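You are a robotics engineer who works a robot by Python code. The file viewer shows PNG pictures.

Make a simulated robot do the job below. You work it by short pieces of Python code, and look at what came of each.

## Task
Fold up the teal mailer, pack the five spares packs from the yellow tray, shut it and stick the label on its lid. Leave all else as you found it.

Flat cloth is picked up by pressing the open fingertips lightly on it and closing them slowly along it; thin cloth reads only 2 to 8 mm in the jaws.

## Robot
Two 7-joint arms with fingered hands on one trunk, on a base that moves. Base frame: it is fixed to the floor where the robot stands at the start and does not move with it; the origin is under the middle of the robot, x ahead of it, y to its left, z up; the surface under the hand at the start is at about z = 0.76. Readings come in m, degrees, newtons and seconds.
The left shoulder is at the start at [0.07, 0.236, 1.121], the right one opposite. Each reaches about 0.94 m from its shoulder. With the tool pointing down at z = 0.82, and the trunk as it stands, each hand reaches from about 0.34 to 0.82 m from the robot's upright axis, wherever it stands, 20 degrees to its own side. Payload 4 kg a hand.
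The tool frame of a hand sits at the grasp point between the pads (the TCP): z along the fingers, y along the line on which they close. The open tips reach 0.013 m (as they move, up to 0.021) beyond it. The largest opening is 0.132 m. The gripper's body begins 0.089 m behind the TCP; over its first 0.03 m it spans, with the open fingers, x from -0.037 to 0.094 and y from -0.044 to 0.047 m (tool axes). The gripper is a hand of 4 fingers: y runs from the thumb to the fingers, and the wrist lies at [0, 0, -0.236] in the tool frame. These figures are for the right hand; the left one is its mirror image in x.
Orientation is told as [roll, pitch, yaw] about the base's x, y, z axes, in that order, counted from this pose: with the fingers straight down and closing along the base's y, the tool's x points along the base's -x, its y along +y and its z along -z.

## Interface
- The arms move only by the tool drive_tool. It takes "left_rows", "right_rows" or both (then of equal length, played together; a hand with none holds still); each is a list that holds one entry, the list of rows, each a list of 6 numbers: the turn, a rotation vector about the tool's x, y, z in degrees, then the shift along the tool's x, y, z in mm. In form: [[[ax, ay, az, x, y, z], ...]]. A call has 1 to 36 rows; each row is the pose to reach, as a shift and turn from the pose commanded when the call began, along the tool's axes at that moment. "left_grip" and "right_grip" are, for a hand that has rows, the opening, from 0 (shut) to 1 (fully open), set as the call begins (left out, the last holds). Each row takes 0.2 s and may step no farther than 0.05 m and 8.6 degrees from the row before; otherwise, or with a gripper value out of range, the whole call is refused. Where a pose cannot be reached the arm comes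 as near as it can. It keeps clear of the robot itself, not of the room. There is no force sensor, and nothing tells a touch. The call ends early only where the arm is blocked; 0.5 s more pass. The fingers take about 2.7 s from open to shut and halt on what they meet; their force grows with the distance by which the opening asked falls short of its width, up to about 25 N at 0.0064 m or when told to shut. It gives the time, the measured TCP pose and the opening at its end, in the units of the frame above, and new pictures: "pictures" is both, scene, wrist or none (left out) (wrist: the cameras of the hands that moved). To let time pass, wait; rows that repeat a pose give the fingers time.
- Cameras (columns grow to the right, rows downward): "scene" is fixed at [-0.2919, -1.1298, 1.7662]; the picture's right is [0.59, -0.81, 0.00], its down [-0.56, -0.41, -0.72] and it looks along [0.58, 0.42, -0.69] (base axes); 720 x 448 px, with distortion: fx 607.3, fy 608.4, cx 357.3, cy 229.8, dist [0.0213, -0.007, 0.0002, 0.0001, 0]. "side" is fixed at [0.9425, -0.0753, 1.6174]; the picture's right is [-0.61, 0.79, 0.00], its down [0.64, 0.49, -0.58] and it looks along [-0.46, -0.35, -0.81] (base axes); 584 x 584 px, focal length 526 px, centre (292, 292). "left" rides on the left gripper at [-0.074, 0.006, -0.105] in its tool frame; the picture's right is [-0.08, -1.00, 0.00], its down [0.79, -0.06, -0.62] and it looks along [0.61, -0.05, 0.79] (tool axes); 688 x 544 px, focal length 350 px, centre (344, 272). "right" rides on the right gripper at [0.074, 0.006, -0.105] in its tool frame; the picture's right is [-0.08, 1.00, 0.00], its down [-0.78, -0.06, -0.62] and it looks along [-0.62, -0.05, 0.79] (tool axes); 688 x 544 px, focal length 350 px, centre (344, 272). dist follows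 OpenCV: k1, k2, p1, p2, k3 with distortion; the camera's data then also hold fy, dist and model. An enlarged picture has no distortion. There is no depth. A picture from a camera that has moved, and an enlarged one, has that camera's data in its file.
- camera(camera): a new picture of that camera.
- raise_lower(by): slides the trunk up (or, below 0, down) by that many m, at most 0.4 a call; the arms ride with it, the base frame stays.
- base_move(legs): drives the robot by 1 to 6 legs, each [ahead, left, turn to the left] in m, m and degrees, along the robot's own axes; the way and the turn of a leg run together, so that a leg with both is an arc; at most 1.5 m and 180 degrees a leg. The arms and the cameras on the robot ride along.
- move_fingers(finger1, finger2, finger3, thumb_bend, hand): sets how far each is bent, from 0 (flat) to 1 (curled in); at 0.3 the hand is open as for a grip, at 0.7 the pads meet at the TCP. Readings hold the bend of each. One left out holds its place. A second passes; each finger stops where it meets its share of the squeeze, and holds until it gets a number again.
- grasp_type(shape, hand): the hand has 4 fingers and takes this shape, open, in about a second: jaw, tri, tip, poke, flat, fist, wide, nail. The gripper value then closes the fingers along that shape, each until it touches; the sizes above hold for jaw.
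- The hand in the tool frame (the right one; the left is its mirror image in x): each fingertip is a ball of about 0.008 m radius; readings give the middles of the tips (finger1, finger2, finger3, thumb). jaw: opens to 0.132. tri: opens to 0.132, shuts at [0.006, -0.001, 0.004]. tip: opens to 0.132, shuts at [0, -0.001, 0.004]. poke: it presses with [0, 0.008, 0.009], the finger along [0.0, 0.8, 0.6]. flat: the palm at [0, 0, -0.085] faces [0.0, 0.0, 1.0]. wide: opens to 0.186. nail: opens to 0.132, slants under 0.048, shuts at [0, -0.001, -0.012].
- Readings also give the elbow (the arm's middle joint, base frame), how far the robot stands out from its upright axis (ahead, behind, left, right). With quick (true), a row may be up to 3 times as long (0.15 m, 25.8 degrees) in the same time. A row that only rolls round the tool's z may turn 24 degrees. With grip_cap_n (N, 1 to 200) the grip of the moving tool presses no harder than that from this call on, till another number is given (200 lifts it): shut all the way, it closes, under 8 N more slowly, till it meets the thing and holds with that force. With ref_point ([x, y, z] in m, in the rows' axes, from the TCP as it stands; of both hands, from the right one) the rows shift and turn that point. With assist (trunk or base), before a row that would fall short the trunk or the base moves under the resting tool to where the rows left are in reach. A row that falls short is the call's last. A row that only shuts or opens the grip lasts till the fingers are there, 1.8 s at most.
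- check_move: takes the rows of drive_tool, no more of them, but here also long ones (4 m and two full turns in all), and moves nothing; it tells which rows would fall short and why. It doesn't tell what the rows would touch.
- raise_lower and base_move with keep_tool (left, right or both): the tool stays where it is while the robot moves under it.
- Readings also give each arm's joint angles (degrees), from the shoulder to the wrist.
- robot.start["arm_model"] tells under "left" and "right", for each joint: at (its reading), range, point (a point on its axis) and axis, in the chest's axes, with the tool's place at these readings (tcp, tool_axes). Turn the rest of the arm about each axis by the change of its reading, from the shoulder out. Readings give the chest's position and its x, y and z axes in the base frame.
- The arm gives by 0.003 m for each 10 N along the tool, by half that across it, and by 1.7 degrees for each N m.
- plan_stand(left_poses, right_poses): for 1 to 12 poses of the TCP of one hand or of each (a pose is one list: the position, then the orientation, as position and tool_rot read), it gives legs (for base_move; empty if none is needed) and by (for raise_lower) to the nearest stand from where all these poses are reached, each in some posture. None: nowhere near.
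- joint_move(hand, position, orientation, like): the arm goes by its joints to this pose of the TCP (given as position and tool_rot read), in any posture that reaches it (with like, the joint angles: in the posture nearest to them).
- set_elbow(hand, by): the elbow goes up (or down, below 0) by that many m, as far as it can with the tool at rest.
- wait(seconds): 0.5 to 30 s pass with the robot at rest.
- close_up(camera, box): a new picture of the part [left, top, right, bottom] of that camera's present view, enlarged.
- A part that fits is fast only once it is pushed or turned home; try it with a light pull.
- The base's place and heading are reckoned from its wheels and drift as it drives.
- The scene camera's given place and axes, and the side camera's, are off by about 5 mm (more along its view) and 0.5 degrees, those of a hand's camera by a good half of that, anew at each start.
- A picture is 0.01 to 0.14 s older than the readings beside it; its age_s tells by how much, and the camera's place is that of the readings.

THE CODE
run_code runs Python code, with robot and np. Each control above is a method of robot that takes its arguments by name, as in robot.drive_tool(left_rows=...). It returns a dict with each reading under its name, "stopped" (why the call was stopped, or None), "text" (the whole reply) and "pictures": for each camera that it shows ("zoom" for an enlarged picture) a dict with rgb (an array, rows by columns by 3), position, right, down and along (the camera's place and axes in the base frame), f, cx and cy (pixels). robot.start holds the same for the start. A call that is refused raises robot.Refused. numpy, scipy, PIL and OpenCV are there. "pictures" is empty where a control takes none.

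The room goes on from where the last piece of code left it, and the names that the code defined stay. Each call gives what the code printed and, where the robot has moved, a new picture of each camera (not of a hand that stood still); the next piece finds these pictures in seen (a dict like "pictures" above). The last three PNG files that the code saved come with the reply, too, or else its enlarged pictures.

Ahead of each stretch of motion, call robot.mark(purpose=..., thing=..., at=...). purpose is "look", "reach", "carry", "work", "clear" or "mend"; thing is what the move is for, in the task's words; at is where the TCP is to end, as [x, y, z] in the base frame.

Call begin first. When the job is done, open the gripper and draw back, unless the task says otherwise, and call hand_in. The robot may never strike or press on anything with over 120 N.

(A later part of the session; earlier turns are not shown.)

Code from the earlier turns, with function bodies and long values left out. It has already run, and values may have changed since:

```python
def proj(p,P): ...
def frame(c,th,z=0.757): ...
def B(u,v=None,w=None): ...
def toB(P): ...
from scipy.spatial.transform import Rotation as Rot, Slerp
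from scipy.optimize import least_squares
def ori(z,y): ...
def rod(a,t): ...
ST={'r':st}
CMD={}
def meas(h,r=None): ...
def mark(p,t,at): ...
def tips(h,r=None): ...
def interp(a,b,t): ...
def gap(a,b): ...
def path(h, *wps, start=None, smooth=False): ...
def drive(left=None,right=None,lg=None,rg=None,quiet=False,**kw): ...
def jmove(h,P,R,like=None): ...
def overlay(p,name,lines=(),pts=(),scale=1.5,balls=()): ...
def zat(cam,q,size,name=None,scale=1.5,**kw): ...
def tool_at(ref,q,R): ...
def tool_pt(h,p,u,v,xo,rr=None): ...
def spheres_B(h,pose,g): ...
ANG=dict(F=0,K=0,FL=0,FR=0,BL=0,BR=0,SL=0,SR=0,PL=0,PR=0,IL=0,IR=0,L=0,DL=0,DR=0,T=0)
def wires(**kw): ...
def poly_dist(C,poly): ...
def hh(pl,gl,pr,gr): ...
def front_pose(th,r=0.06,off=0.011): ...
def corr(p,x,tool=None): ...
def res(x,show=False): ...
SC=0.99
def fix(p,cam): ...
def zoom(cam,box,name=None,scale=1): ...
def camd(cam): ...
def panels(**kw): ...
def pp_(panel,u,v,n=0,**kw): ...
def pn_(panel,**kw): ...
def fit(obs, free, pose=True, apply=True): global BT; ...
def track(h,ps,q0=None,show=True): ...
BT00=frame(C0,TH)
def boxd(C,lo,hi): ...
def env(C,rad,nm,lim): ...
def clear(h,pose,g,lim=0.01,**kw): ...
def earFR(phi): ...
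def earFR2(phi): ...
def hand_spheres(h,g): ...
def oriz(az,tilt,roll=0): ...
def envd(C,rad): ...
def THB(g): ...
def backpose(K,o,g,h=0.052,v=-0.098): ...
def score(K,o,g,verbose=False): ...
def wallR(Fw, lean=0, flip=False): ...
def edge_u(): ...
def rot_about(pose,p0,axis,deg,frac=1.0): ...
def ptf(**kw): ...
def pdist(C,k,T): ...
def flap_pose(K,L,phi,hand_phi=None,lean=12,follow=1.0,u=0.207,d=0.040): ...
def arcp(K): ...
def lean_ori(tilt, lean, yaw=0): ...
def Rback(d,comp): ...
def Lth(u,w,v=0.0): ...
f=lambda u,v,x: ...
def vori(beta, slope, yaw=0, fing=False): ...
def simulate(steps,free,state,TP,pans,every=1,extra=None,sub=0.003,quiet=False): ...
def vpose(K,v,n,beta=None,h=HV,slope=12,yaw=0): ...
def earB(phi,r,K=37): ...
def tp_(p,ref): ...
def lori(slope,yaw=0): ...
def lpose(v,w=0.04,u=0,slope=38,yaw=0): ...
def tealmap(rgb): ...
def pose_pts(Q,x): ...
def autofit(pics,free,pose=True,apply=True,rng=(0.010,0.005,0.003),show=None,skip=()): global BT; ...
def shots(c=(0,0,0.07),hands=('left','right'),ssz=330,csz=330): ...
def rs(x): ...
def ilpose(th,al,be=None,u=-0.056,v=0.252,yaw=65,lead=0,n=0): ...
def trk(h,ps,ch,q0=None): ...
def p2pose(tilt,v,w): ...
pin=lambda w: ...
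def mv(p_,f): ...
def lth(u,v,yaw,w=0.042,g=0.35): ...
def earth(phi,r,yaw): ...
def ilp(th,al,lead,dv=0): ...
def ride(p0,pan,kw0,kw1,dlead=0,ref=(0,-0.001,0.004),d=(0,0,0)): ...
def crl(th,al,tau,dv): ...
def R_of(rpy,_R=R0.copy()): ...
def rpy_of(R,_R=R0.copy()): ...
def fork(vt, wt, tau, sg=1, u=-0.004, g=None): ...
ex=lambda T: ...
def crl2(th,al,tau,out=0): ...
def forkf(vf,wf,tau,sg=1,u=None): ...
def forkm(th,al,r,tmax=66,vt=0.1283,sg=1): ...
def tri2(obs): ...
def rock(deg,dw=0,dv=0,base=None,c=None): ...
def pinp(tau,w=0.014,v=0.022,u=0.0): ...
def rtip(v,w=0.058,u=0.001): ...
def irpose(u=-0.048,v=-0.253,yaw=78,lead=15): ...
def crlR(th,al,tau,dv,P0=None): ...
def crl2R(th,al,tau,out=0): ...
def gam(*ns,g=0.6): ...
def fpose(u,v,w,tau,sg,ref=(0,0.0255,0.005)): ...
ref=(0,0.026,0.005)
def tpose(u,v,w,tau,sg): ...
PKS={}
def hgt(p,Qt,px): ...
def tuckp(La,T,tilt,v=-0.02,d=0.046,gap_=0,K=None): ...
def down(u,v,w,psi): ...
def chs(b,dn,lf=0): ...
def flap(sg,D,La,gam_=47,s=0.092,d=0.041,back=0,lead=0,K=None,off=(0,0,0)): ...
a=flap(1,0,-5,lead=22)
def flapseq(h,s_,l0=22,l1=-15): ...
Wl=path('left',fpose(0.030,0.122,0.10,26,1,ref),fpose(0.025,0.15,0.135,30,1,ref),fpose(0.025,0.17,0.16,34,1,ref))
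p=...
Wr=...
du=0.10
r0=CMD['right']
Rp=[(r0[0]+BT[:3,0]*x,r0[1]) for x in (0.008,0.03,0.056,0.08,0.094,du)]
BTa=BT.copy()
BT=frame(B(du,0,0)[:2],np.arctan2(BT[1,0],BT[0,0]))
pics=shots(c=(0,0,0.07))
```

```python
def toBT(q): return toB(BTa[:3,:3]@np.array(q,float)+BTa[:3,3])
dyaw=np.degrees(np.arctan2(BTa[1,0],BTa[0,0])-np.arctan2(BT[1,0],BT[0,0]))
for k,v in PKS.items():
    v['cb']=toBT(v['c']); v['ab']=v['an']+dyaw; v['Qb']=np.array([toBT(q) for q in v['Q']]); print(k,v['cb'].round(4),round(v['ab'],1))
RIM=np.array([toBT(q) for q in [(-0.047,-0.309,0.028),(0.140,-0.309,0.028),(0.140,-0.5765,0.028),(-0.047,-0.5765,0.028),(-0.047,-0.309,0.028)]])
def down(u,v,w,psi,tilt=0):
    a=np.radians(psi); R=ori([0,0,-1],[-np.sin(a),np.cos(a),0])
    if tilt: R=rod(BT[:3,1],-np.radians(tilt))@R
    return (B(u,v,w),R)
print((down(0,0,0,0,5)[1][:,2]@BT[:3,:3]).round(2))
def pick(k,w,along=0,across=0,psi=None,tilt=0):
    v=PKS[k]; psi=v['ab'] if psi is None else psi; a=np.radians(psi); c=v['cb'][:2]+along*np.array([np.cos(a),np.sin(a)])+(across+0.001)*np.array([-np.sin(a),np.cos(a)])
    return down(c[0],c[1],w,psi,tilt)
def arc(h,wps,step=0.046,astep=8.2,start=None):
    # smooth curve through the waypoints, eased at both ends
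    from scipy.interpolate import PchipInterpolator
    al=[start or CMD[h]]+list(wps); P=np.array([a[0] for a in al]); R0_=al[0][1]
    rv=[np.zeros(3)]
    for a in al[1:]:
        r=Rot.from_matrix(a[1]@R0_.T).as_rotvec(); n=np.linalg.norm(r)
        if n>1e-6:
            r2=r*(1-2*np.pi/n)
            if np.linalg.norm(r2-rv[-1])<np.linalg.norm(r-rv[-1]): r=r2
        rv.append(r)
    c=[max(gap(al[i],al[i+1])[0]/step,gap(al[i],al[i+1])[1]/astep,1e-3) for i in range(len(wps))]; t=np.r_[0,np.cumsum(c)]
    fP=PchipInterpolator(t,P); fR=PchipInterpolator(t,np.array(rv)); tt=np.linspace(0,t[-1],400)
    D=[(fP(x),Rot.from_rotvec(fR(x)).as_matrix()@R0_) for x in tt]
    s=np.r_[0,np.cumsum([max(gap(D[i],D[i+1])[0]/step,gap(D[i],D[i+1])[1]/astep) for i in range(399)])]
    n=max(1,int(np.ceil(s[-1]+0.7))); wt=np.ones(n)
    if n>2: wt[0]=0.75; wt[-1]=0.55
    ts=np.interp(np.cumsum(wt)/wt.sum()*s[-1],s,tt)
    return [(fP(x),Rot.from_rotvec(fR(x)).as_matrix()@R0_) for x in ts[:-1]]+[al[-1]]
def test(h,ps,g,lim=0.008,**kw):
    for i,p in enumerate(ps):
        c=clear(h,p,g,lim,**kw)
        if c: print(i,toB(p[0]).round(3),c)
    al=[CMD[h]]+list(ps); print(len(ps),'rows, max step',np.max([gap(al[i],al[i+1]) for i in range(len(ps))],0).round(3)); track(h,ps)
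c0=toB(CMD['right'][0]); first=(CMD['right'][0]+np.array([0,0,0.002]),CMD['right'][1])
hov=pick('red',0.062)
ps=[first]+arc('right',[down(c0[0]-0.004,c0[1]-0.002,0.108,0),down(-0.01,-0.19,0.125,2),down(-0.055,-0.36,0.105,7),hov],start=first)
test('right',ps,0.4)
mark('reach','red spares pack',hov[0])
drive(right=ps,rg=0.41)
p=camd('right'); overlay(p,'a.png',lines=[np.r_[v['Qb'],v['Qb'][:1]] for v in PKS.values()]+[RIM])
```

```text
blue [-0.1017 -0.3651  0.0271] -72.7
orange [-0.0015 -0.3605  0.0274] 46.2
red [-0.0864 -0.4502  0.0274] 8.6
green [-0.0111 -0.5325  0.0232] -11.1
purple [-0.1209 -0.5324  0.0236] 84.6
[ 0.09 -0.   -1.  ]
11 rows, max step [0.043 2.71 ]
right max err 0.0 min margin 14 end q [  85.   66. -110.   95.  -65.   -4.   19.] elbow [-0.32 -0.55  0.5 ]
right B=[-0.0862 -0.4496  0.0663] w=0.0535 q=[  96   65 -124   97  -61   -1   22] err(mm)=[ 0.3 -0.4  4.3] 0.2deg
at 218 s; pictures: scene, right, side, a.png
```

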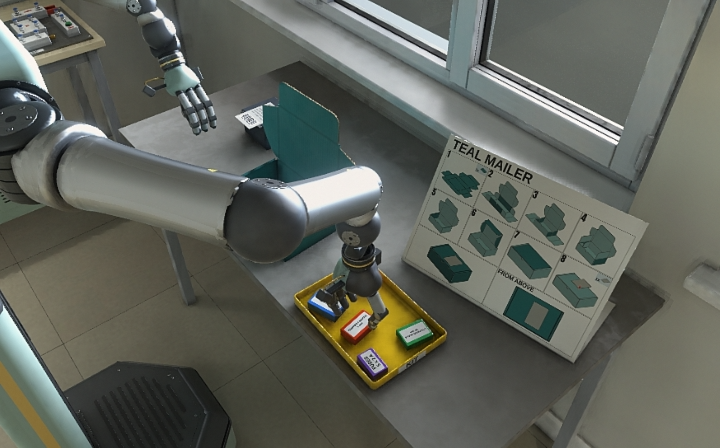

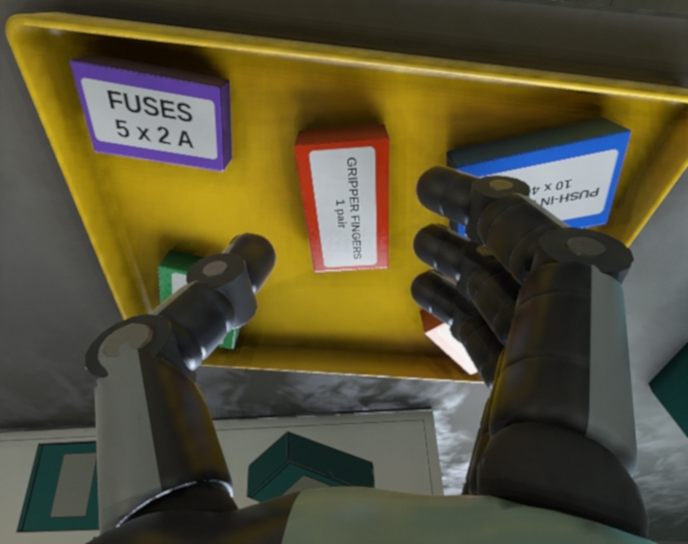

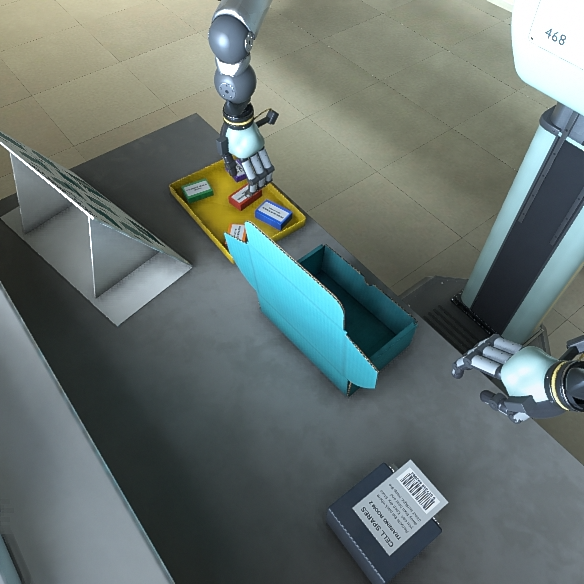

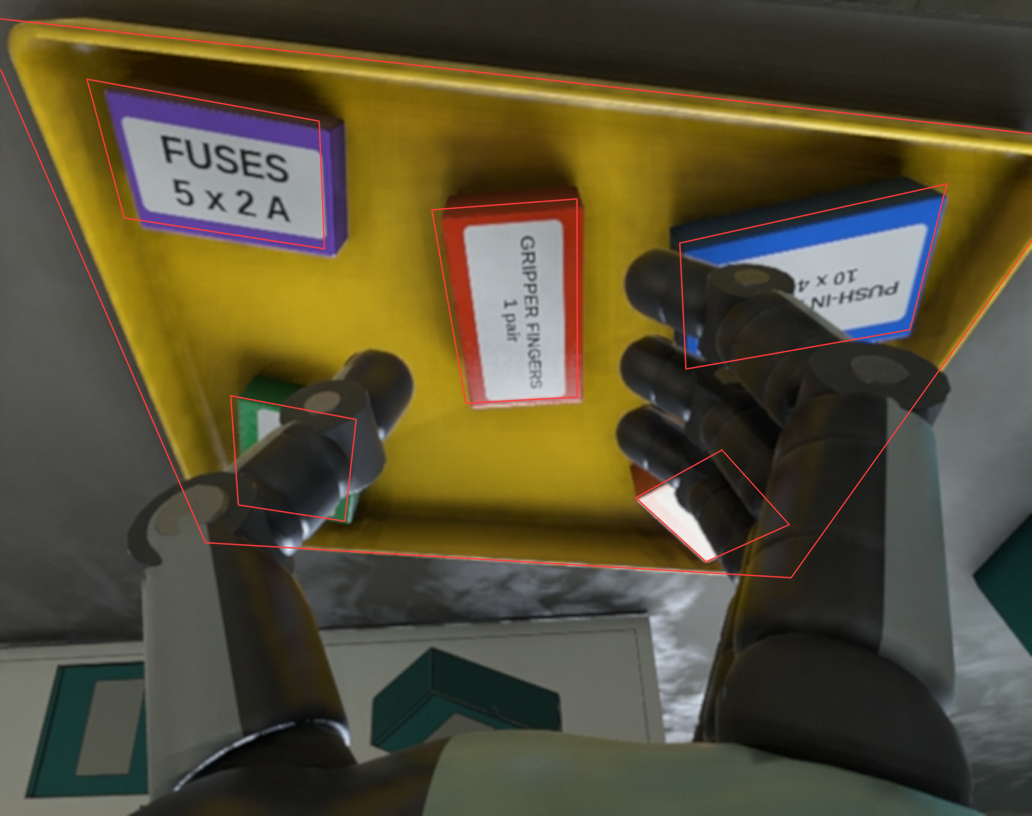

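```python
rr=robot.camera(camera='right'); print([k for k in rr.keys()][:30]); 
if 'right_position' in rr: print(toB(rr['right_position']), rr['chest position'])
pz=zoom('right',[40,20,440,336]); overlay(pz,'a.png',lines=[np.r_[v['Qb'],v['Qb'][:1]] for v in PKS.values()]+[RIM])
pz2=zoom('right',[380,60,688,304]); overlay(pz2,'b.png',lines=[np.r_[v['Qb'],v['Qb'][:1]] for v in PKS.values()]+[RIM]); gam('a.png','b.png',g=0.7)
```

```text
['stopped', 'text', 'taken', 'pictures']
at 218 s; pictures: a.png, b.png
```

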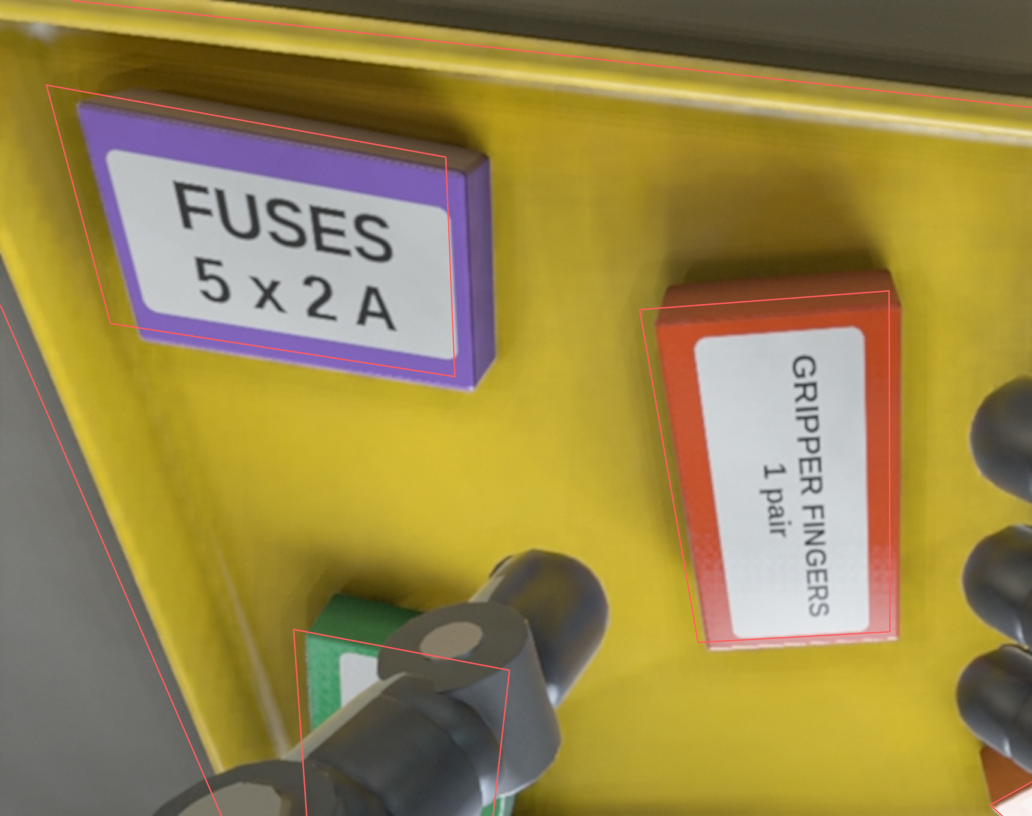

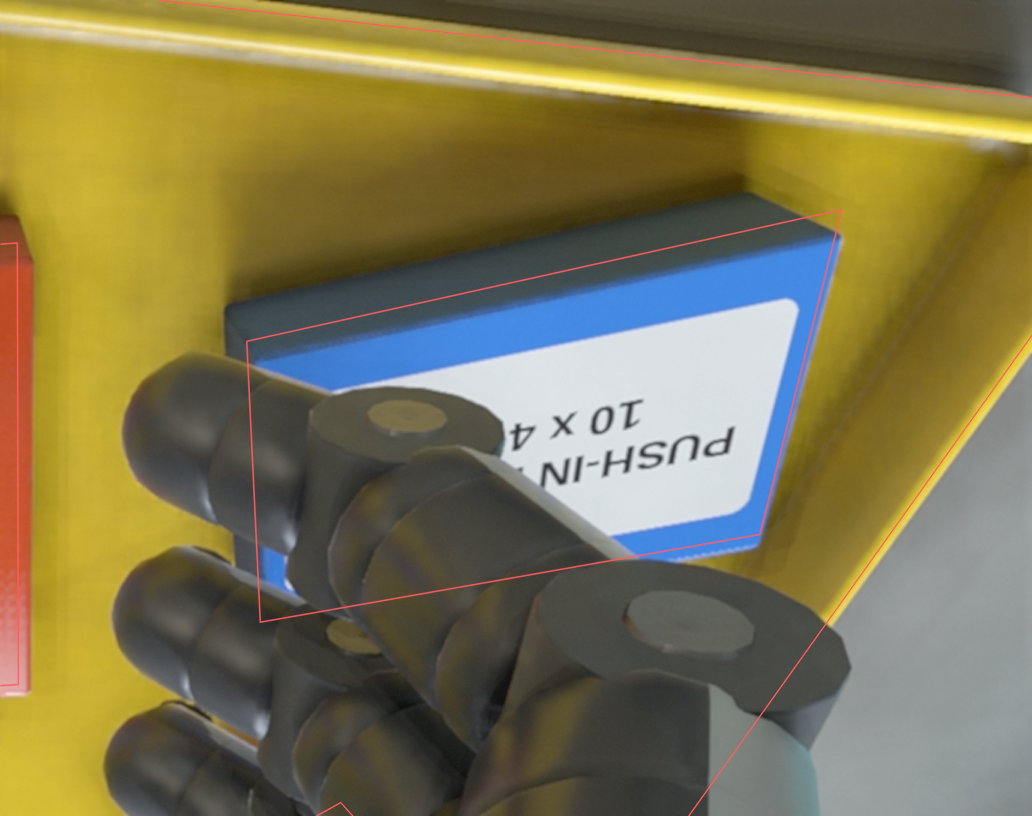

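```python
O=[(pz,'purple',0,(472,389)),(pz,'purple',1,(143,339)),(pz,'purple',2,(77,103)),(pz,'purple',3,(466,174)),(pz,'red',0,(898,638)),(pz,'red',1,(709,650)),(pz,'red',2,(656,322)),(pz,'red',3,(901,305)),(pz2,'blue',0,(758,546)),(pz2,'blue',3,(842,237)),(pz2,'blue',2,(254,362))]
def rs(x): return np.concatenate([proj(p,B(np.r_[PKS[k]['Qb'][i][:2],PKS[k]['cb'][2]]+x))*1.5-px for p,k,i,px in O])
s=least_squares(rs,np.zeros(3)); print(s.x.round(4),s.fun.round(0))
raw=rr['pictures']['right']; P,R=meas('right',ST['r']); print(toB(raw['position']),toB(P+R@np.array([0.074,0.006,-0.105])),toB(CMD['right'][0]+CMD['right'][1]@np.array([0.074,0.006,-0.105])))
print(ST['r']['text'])
```

```text
[ 0.0027  0.0023 -0.0015] [ 1.  1. -4. -3.  1.  4. -0.  4.  1. -0.  1.  0. -0.  3. -1.  2.  0. -0. -1. -5.  2. -3.]
[-0.1607 -0.4566  0.1721] [-0.1603 -0.4548  0.1713] [-0.1606 -0.4543  0.167 ]
time_s: 217.8
left_position: [0.4961, -0.0678, 0.9063]
left_tool_rot: [34.0, -0.1, 164.7]
left_gripper_width: 0.0366
left_shape: jaw
left_bend: [0.59, 0.59, 0.59, 0.58]
left_fingertips: [[-0.023, 0.0262, 0.0058], [0.0001, 0.0255, 0.0055], [0.0236, 0.0263, 0.0051], [0.0004, -0.0286, 0.0027]]
left_joint angles: [90.8, 62.6, -110.0, 106.6, -47.6, 19.6, 45.6]
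left_elbow: [0.3538, 0.3008, 1.2678]
right_position: [0.3136, -0.6862, 0.8233]
right_tool_rot: [-0.1, 0.0, -5.7]
right_gripper_width: 0.0535
right_shape: jaw
right_bend: [0.54, 0.54, 0.54, 0.54]
right_fingertips: [[0.0229, 0.0354, 0.0048], [-0.0003, 0.035, 0.0047], [-0.023, 0.0349, 0.0051], [-0.0005, -0.0354, 0.0041]]
right_joint angles: [95.5, 65.2, -123.7, 97.0, -61.1, -1.2, 21.8]
right_elbow: [0.0639, -0.7295, 1.2756]
right joints allow a turn about the tool's z of: [150.0, -200.0]
trunk travel left (down, up): [-0.754, 0.186]
robot x, y, heading: [-0.0287, -0.1438, -15.1]
stands out: [0.543, 0.288, 0.608, 0.617]
chest position: [-0.025, -0.1451, 1.2752]
chest axes: [[0.9669, -0.2551, -0.0034], [0.2551, 0.9669, 0.0001], [0.0033, -0.0009, 1.0]]
at 218 s; pictures: none, as the robot has not moved
```

```python
OFF=s.x.copy()
for v in PKS.values(): v['cb']=v['cb']+OFF; v['Qb']=v['Qb']+OFF
RIM=RIM+OFF
g0=pick('red',0.021)
mark('reach','red spares pack',g0[0])
drive(right=[pick('red',0.036),g0])
drive(right=[g0],rg=0,grip_cap_n=12)
print(tips('right').round(4))
overlay(camd('right'),'a.png',lines=[np.r_[v['Qb'],v['Qb'][:1]] for v in PKS.values()]+[RIM])
```

```text
right B=[-0.0844 -0.4467  0.0234] w=0.0534 q=[  90   62 -124   93  -56   -2   21] err(mm)=[-0.6  0.2  2.4] 0.2deg
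right B=[-0.0842 -0.4465  0.0232] w=0.0366 q=[  90   62 -124   93  -56   -2   21] err(mm)=[-0.4  0.3  2.2] 0.2deg
[[-0.112  -0.4242  0.0176]
 [-0.0887 -0.4203  0.0183]
 [-0.0653 -0.4174  0.0179]
 [-0.0804 -0.4735  0.0199]]
at 220 s; pictures: scene, right, side, a.png
```

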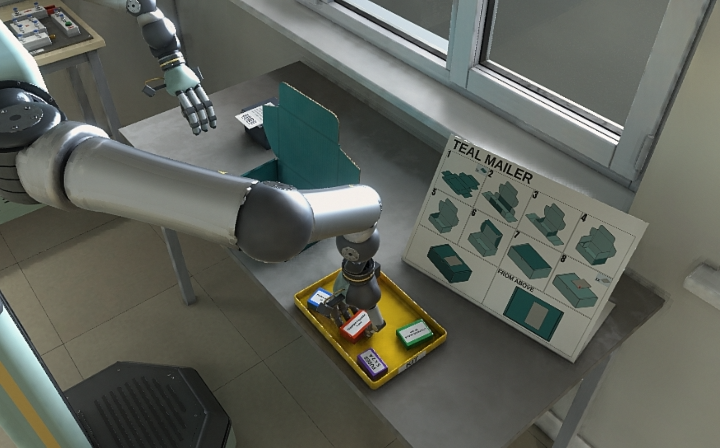

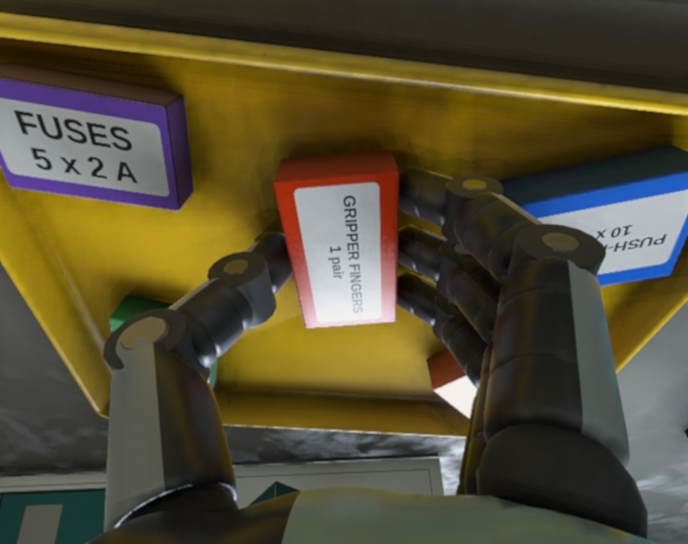

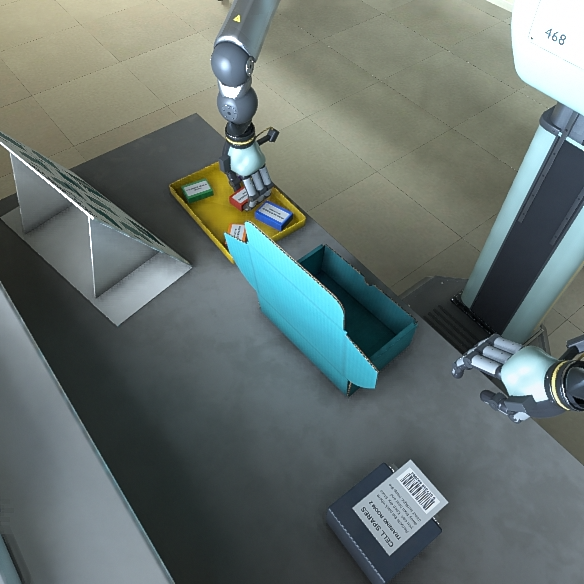

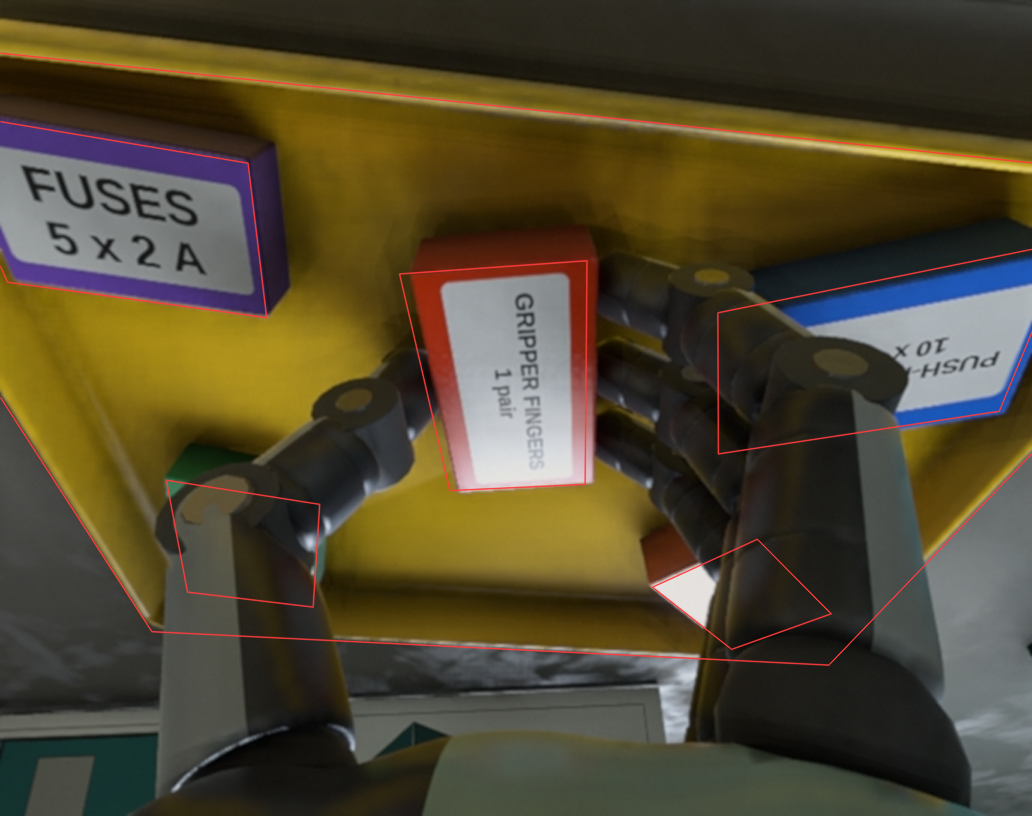

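```python
def lidabs(): return ANG['L']+ANG['K']-90
def carry(pl,psi0,psi1,tilt=0,via=-0.17):
    c=toB(CMD['right'][0]); q=toB(pl[0]); m=lambda t:psi0+(psi1-psi0)*t
    um=min(q[0],0.0)
    return arc('right',[down(c[0],c[1]+0.004,0.058,m(0.03),tilt),down((c[0]+um)/2,(c[1]+via)/2-0.03,0.104,m(0.35),tilt),down(um-0.005,via,0.122,m(0.72),tilt),down(q[0],q[1]-0.012,0.113,m(0.98),tilt),down(q[0],q[1],0.07,psi1,tilt),pl])
pl=down(-0.029,0.001,0.0227,0)
ps=carry(pl,PKS['red']['ab'],0); test('right',ps,0.28)
wait_=flap(1,0,lidabs(),back=0.06,lead=22)
lp=arc('left',[(B(0.02,0.22,0.195),interp(CMD['left'],wait_,0.7)[1]),wait_]); test('left',lp,0.3,0.012)
mark('carry','red spares pack',pl[0])
drive(left=lp,right=ps,grip_cap_n=12)
overlay(camd('right'),'a.png',lines=wires());overlay(camd('left'),'b.png',lines=wires())
```

```text
13 [-0.029  0.001  0.023] floor:f1.3.00 3, table:f1.3.00 5
14 rows, max step [0.044 1.024]
right max err 0.0 min margin 11 end q [  82.    2. -114.   71.  -65.   -0.   71.] elbow [-0.14 -0.23  0.46]
12 rows, max step [0.021 7.649]
left max err 0.0 min margin 35 end q [ 77.  61. -88.  94. -38.  18. -42.] elbow [-0.29  0.52  0.47]
left B=[0.0732 0.193  0.2111] w=0.0366 q=[  95   61 -114   97  -25   21  -34] err(mm)=[-1.5 -1.  -0. ] 0.3deg
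right B=[-0.027  -0.0009  0.0236] w=0.0355 q=[  84    2 -115   74  -64    1   72] err(mm)=[ 2.  -1.9  0.9] 0.3deg
at 224 s; pictures: scene, right, left, side, a.png, b.png
```

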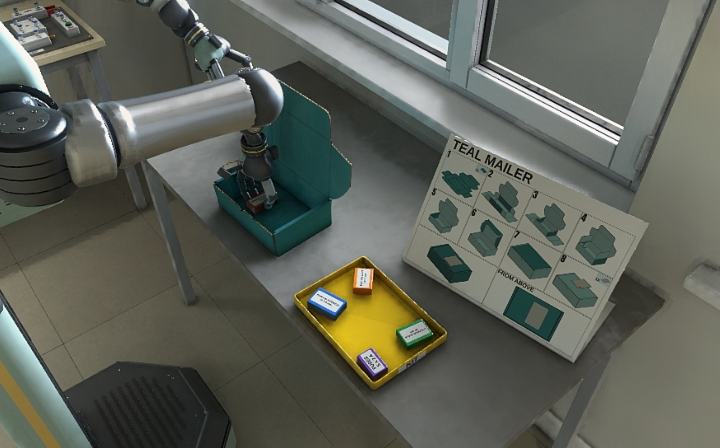

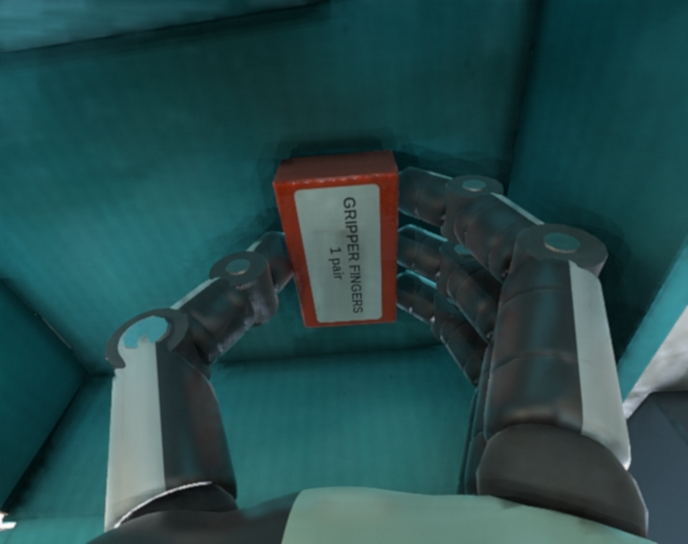

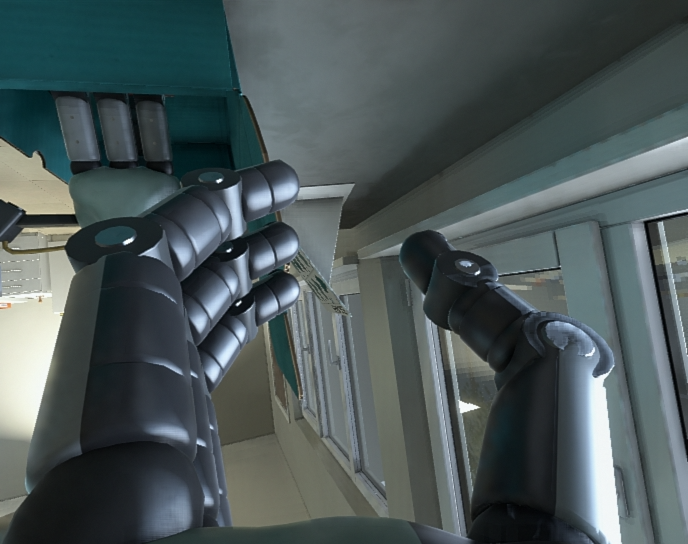

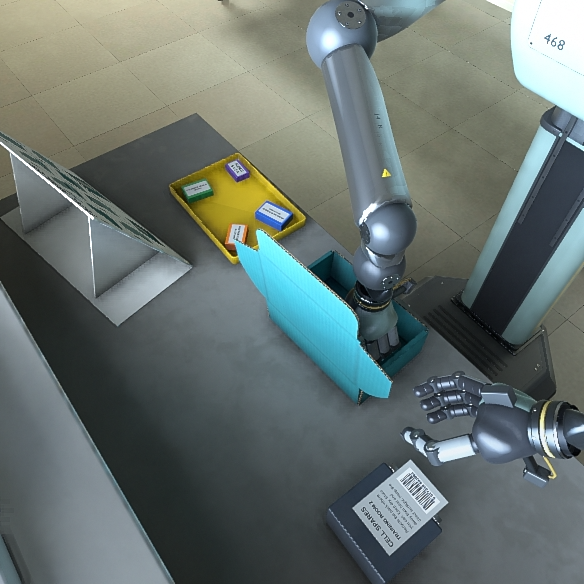

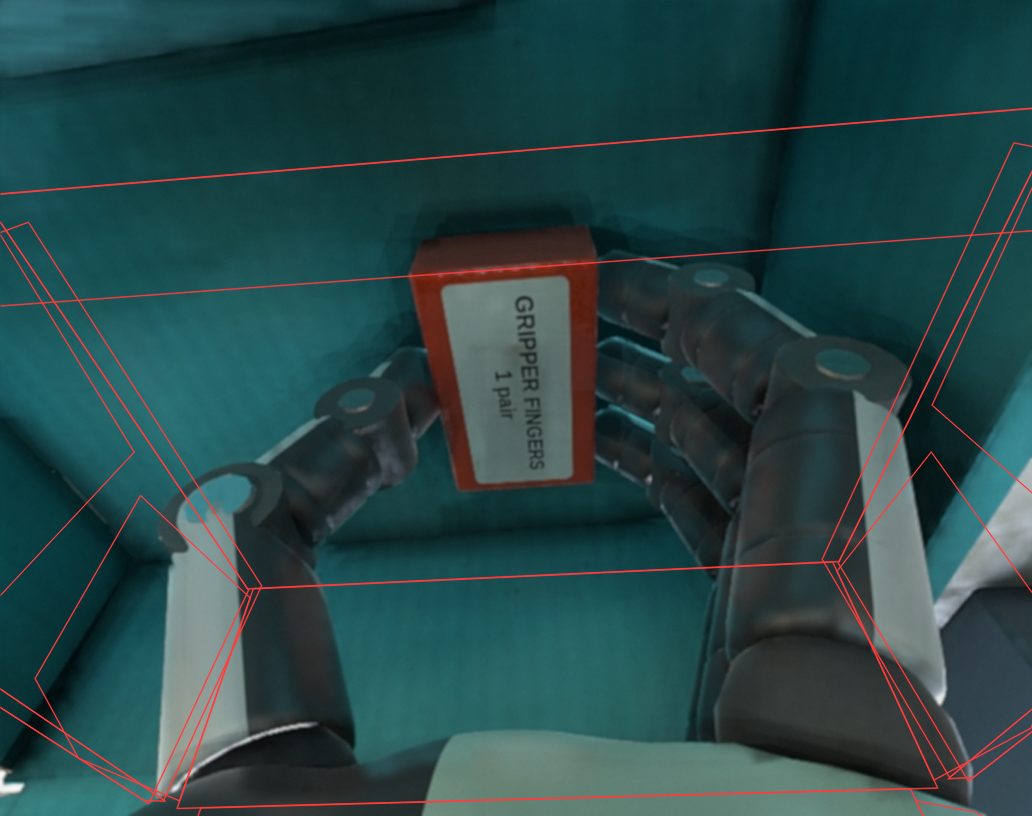

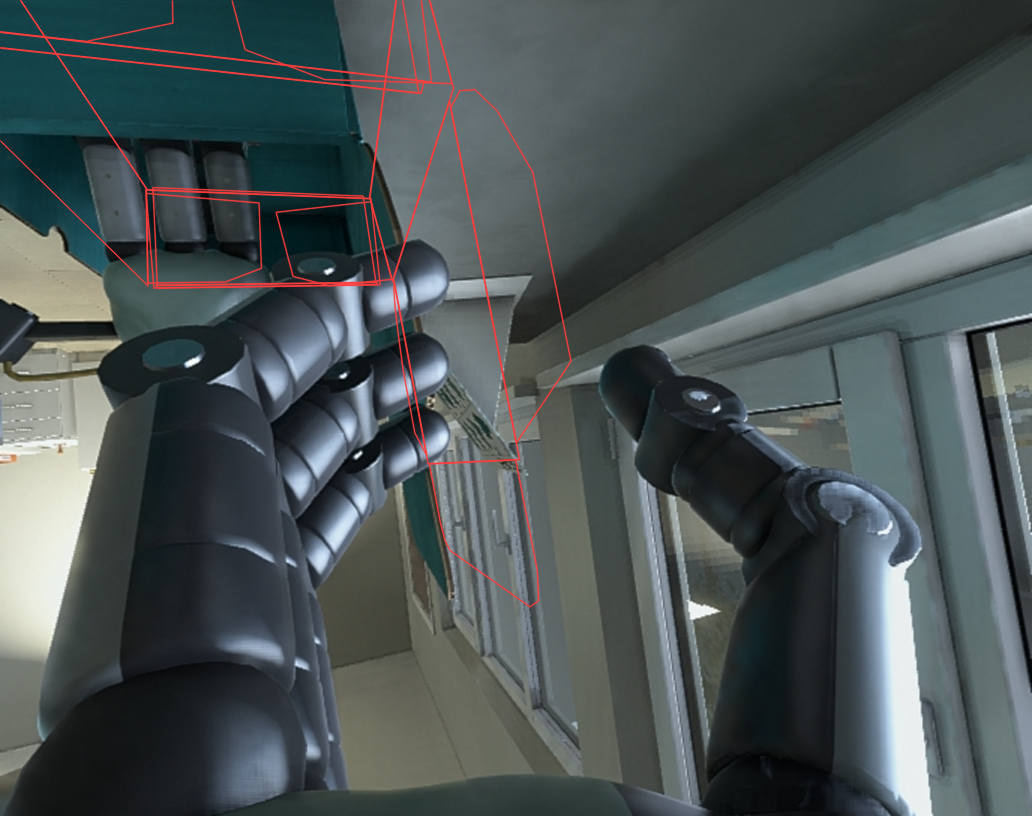

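```python
for v in PKS.values(): v['C0']=B(v['cb']); v['Q0']=B(v['Qb']); v['a0']=v['ab']+np.degrees(np.arctan2(BT[1,0],BT[0,0]))
RIM0=B(RIM); BTb=BT.copy()
def repk():
    global RIM
    for v in PKS.values(): v['cb']=toB(v['C0']); v['Qb']=toB(v['Q0']); v['ab']=v['a0']-np.degrees(np.arctan2(BT[1,0],BT[0,0]))
    RIM=toB(RIM0)
pics=shots(c=(-0.02,-0.04,0.07))
BT=frame(B(-0.03,-0.045,0)[:2],np.arctan2(BT[1,0],BT[0,0])+np.radians(3))
autofit(pics,['L'],skip=('FR','BR','FL','BL'),rng=(0.025,0.02,0.012))
autofit(pics,['F','K','L','DL','DR'],skip=('FR','BR','FL','BL'))
repk(); print((BT[:3,3]-BT00[:3,3])@BT00[:3,:3], np.degrees(np.arctan2(BT[1,0],BT[0,0])),toB(ST['r']['right_position']),toB(ST['r']['left_position']))
overlay(pics[0],'a.png',lines=wires());overlay(pics[1],'b.png',lines=wires());overlay(pics[3],'c.png',lines=wires())
```

```text
shift [ 4.6 -2.6  0.2] {'L': 4.2} n [181, 176, 43, 0] med err [1.2, 1.5, 2.5, None]
shift [0.6 0.1 0.1] {'F': 86.5, 'K': 82.8, 'L': 2.3, 'DL': 1.2, 'DR': -1.6} n [185, 189, 59, 6] med err [1.4, 1.3, 1.3, 0.4]
[ 0.0363 -0.0324  0.    ] -11.14576110137486 [0.0004 0.0463 0.0236] [0.1116 0.2341 0.2111]
at 224 s; pictures: a.png, b.png, c.png
```

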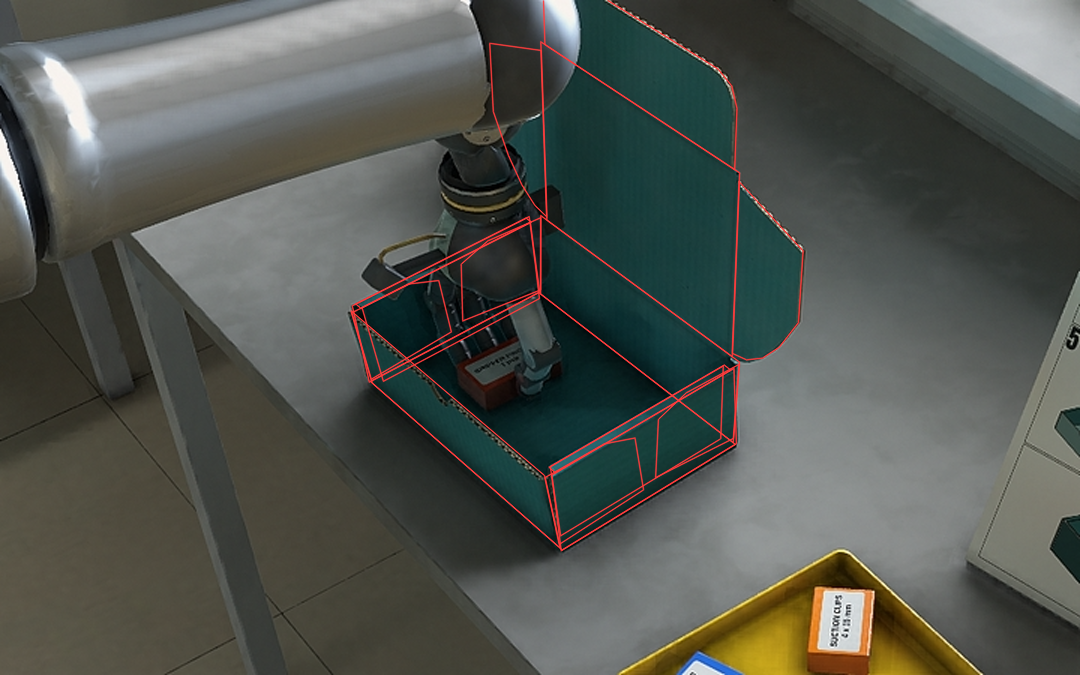

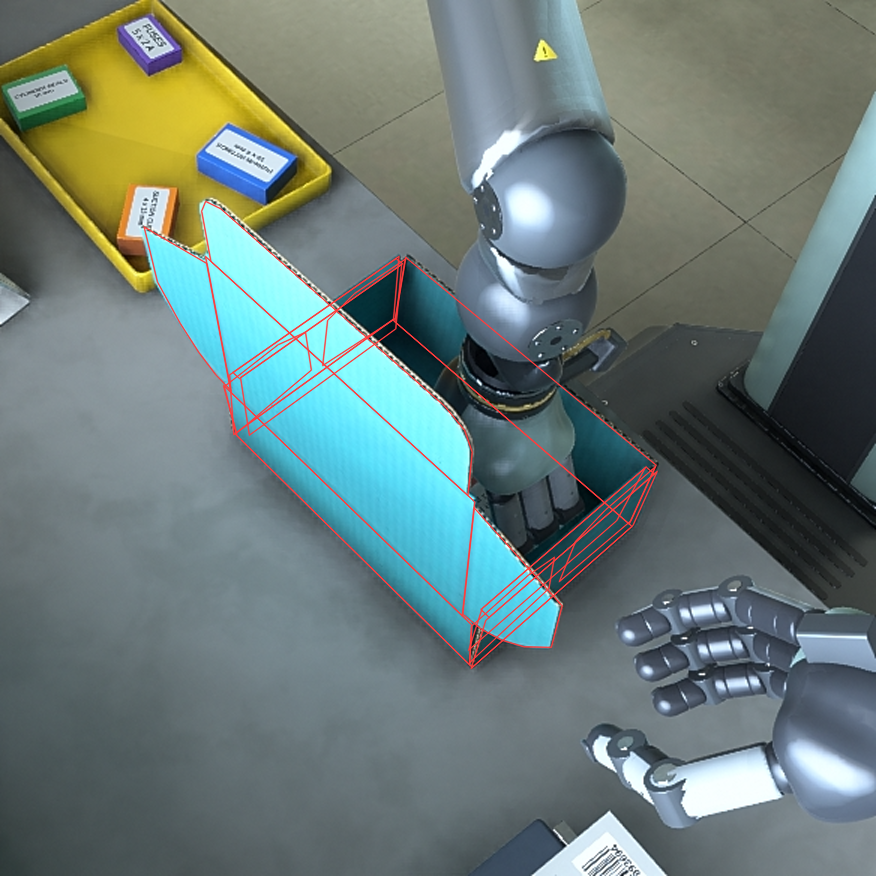

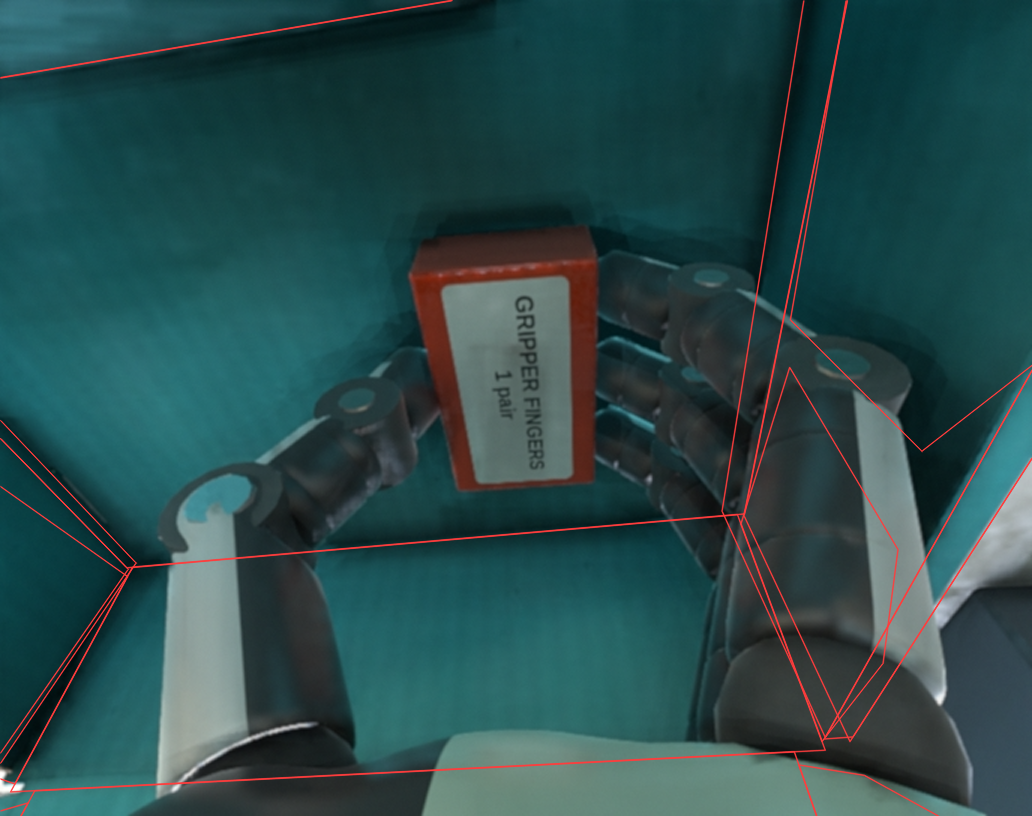

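```python
pl=down(-0.030,0.002,0.0215,0)
ps=[down(-0.012,0.027,0.027,-2),down(-0.027,0.006,0.026,0),pl]; test('right',ps,0.28)
mark('carry','red spares pack',pl[0]); drive(right=ps)
mark('clear','red spares pack',pl[0]); drive(right=[pl],rg=0.40)
def leave(hov,psi0,psi1,tilt=0,via=-0.18):
    c=toB(CMD['right'][0]); q=toB(hov[0]); m=lambda t:psi0+(psi1-psi0)*t
    um=min(c[0],0.0)
    return arc('right',[down(c[0],c[1],0.075,psi0,tilt),down(min(c[0],0.01),c[1]-0.012,0.118,m(0.03),tilt),down(um-0.012,via,0.128,m(0.35),tilt),down((q[0]+um)/2-0.012,(q[1]+via)/2-0.04,0.105,m(0.75),tilt),hov])
hov=pick('green',0.052,along=-0.008,across=0.001,tilt=4)
ps=leave(hov,0,PKS['green']['ab']); test('right',ps,0.40,0.015)
mark('reach','green spares pack',hov[0]); drive(right=ps)
def pkl(): return [np.r_[v['Qb'],v['Qb'][:1]] for v in PKS.values()]+[RIM]
pz=zat('right',PKS['green']['cb']+np.array([0,-0.02,0]),340,'a.png',lines=pkl()); gam('a.png',g=0.7)
p=zat('side',(0,0,0.05),300,'b.png',lines=wires()); print(tips('right').round(4))
```

```text
0 [-0.012  0.027  0.027] floor:f1.3.00 8
1 [-0.027  0.006  0.026] floor:f1.3.00 7
2 [-0.03   0.002  0.021] floor:f1.3.00 2, table:f1.3.00 4
3 rows, max step [0.026 2.   ]
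right max err 0.0 min margin 19 end q [  82.   12. -112.   85.  -65.   -5.   70.] elbow [-0.13 -0.23  0.46]
right B=[-0.0312  0.0007  0.0212] w=0.0355 q=[  85   11 -115   86  -63   -4   72] err(mm)=[-1.2 -1.3 -0.3] 0.2deg
right B=[-0.0311 -0.0007  0.0205] w=0.0519 q=[  85   11 -115   86  -63   -4   72] err(mm)=[-1.1 -2.7 -1. ] 0.2deg
13 [-0.019 -0.479  0.052] tray:f1.3.00 8
14 rows, max step [0.044 2.197]
right max err 0.0 min margin 14 end q [  82.   62. -108.   72.  -62.    3.   23.] elbow [-0.3  -0.47  0.48]
right B=[-0.0194 -0.4783  0.0505] w=0.0520 q=[  92   60 -124   75  -56    8   28] err(mm)=[-0.8  0.9 -1.5] 0.2deg
[[-0.0324 -0.439   0.0441]
 [-0.011  -0.4452  0.0463]
 [ 0.0117 -0.4508  0.0474]
 [-0.0281 -0.5137  0.0459]]
at 230 s; pictures: scene, right, side, a.png, b.png
```

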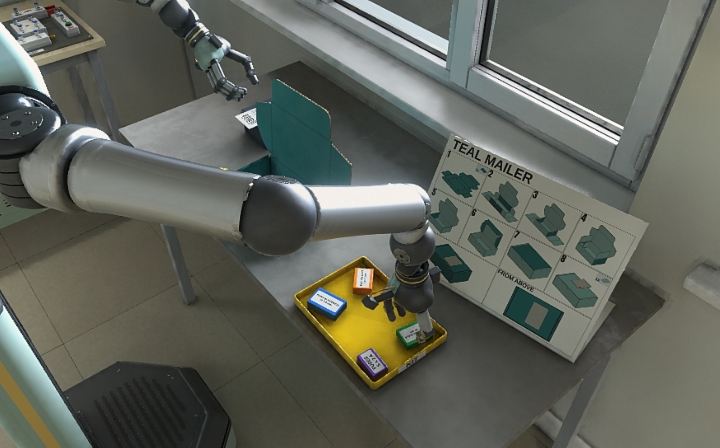

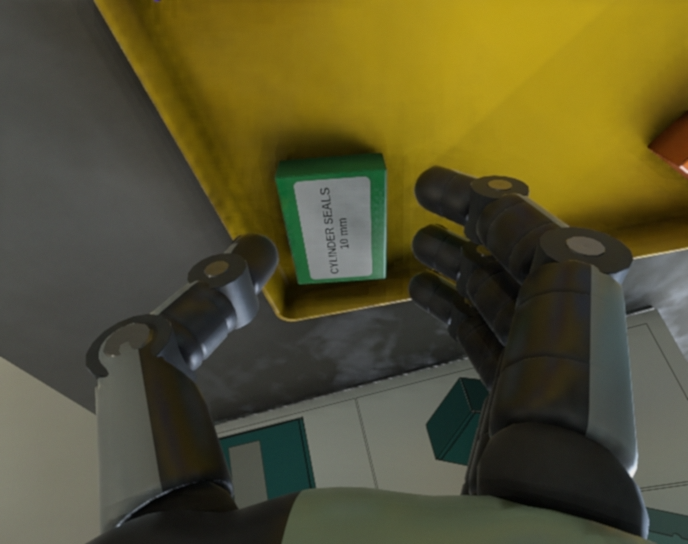

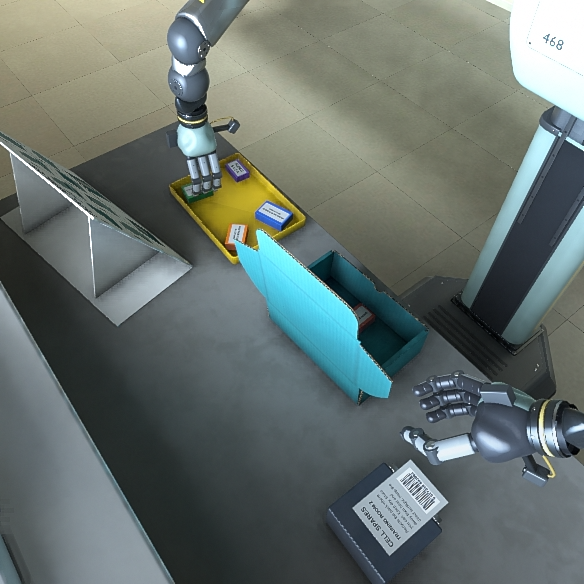

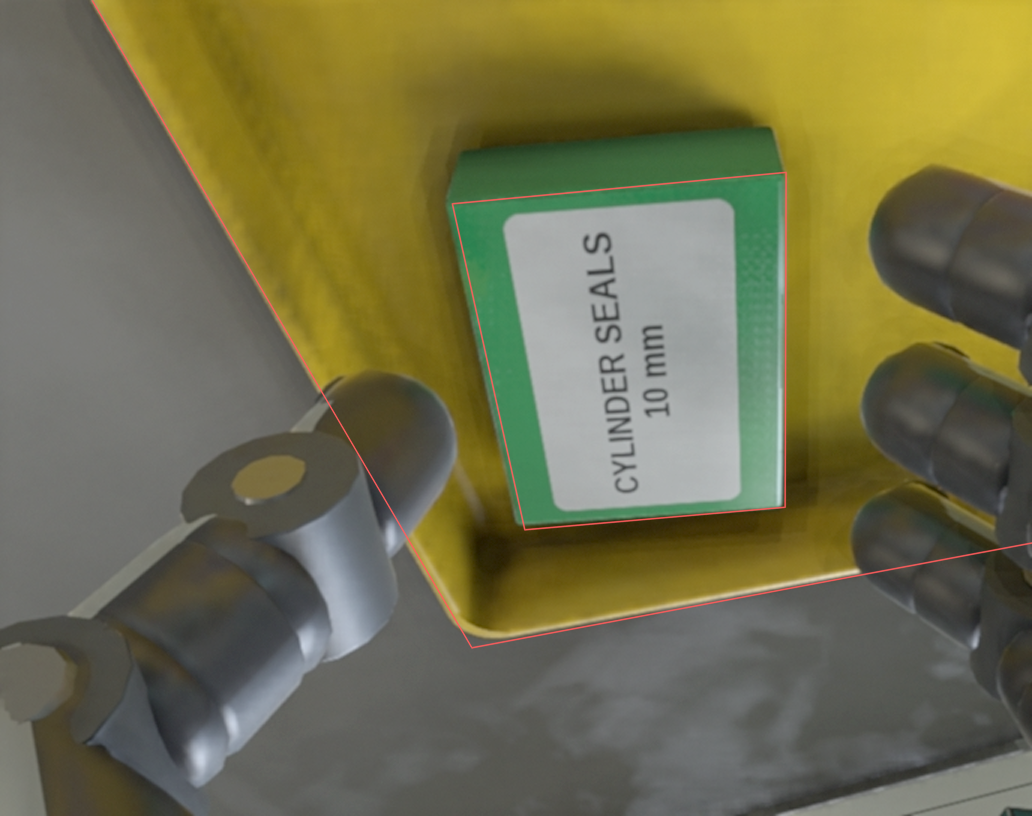

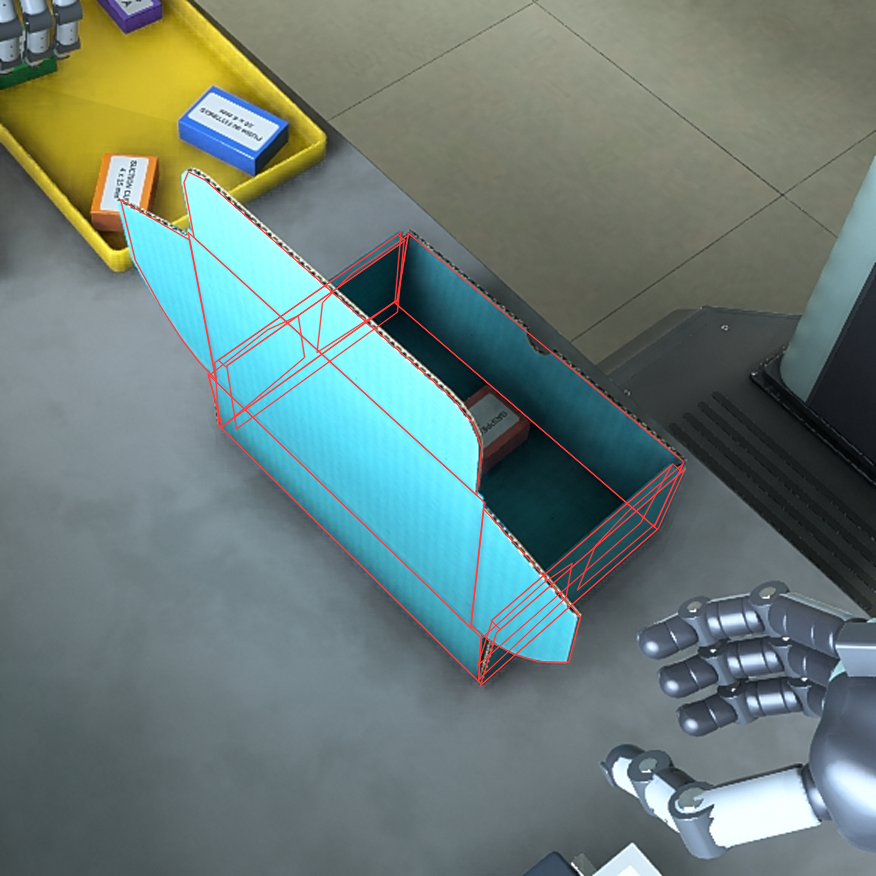

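```python
g0=pick('green',0.0237,along=-0.008,across=0.0002,tilt=4)
mark('reach','green spares pack',g0[0])
drive(right=[pick('green',0.034,along=-0.008,across=0.0002,tilt=4),g0])
print(tips('right').round(4))
drive(right=[g0],rg=0,grip_cap_n=12)
print(tips('right').round(4))
overlay(camd('right'),'a.png',lines=pkl())
```

```text
right B=[-0.0192 -0.4807  0.0221] w=0.0519 q=[  88   59 -123   72  -52    8   28] err(mm)=[-0.4 -0.7 -1.6] 0.2deg
[[-0.0323 -0.4414  0.0157]
 [-0.0108 -0.4476  0.0179]
 [ 0.0118 -0.4533  0.019 ]
 [-0.0282 -0.515   0.0176]]
right B=[-0.0193 -0.4808  0.0222] w=0.0420 q=[  88   59 -123   72  -52    8   28] err(mm)=[-0.5 -0.8 -1.5] 0.2deg
[[-0.0333 -0.4462  0.0163]
 [-0.0123 -0.4523  0.0175]
 [ 0.0097 -0.46    0.02  ]
 [-0.0267 -0.5106  0.0177]]
at 232 s; pictures: scene, right, side, a.png
```

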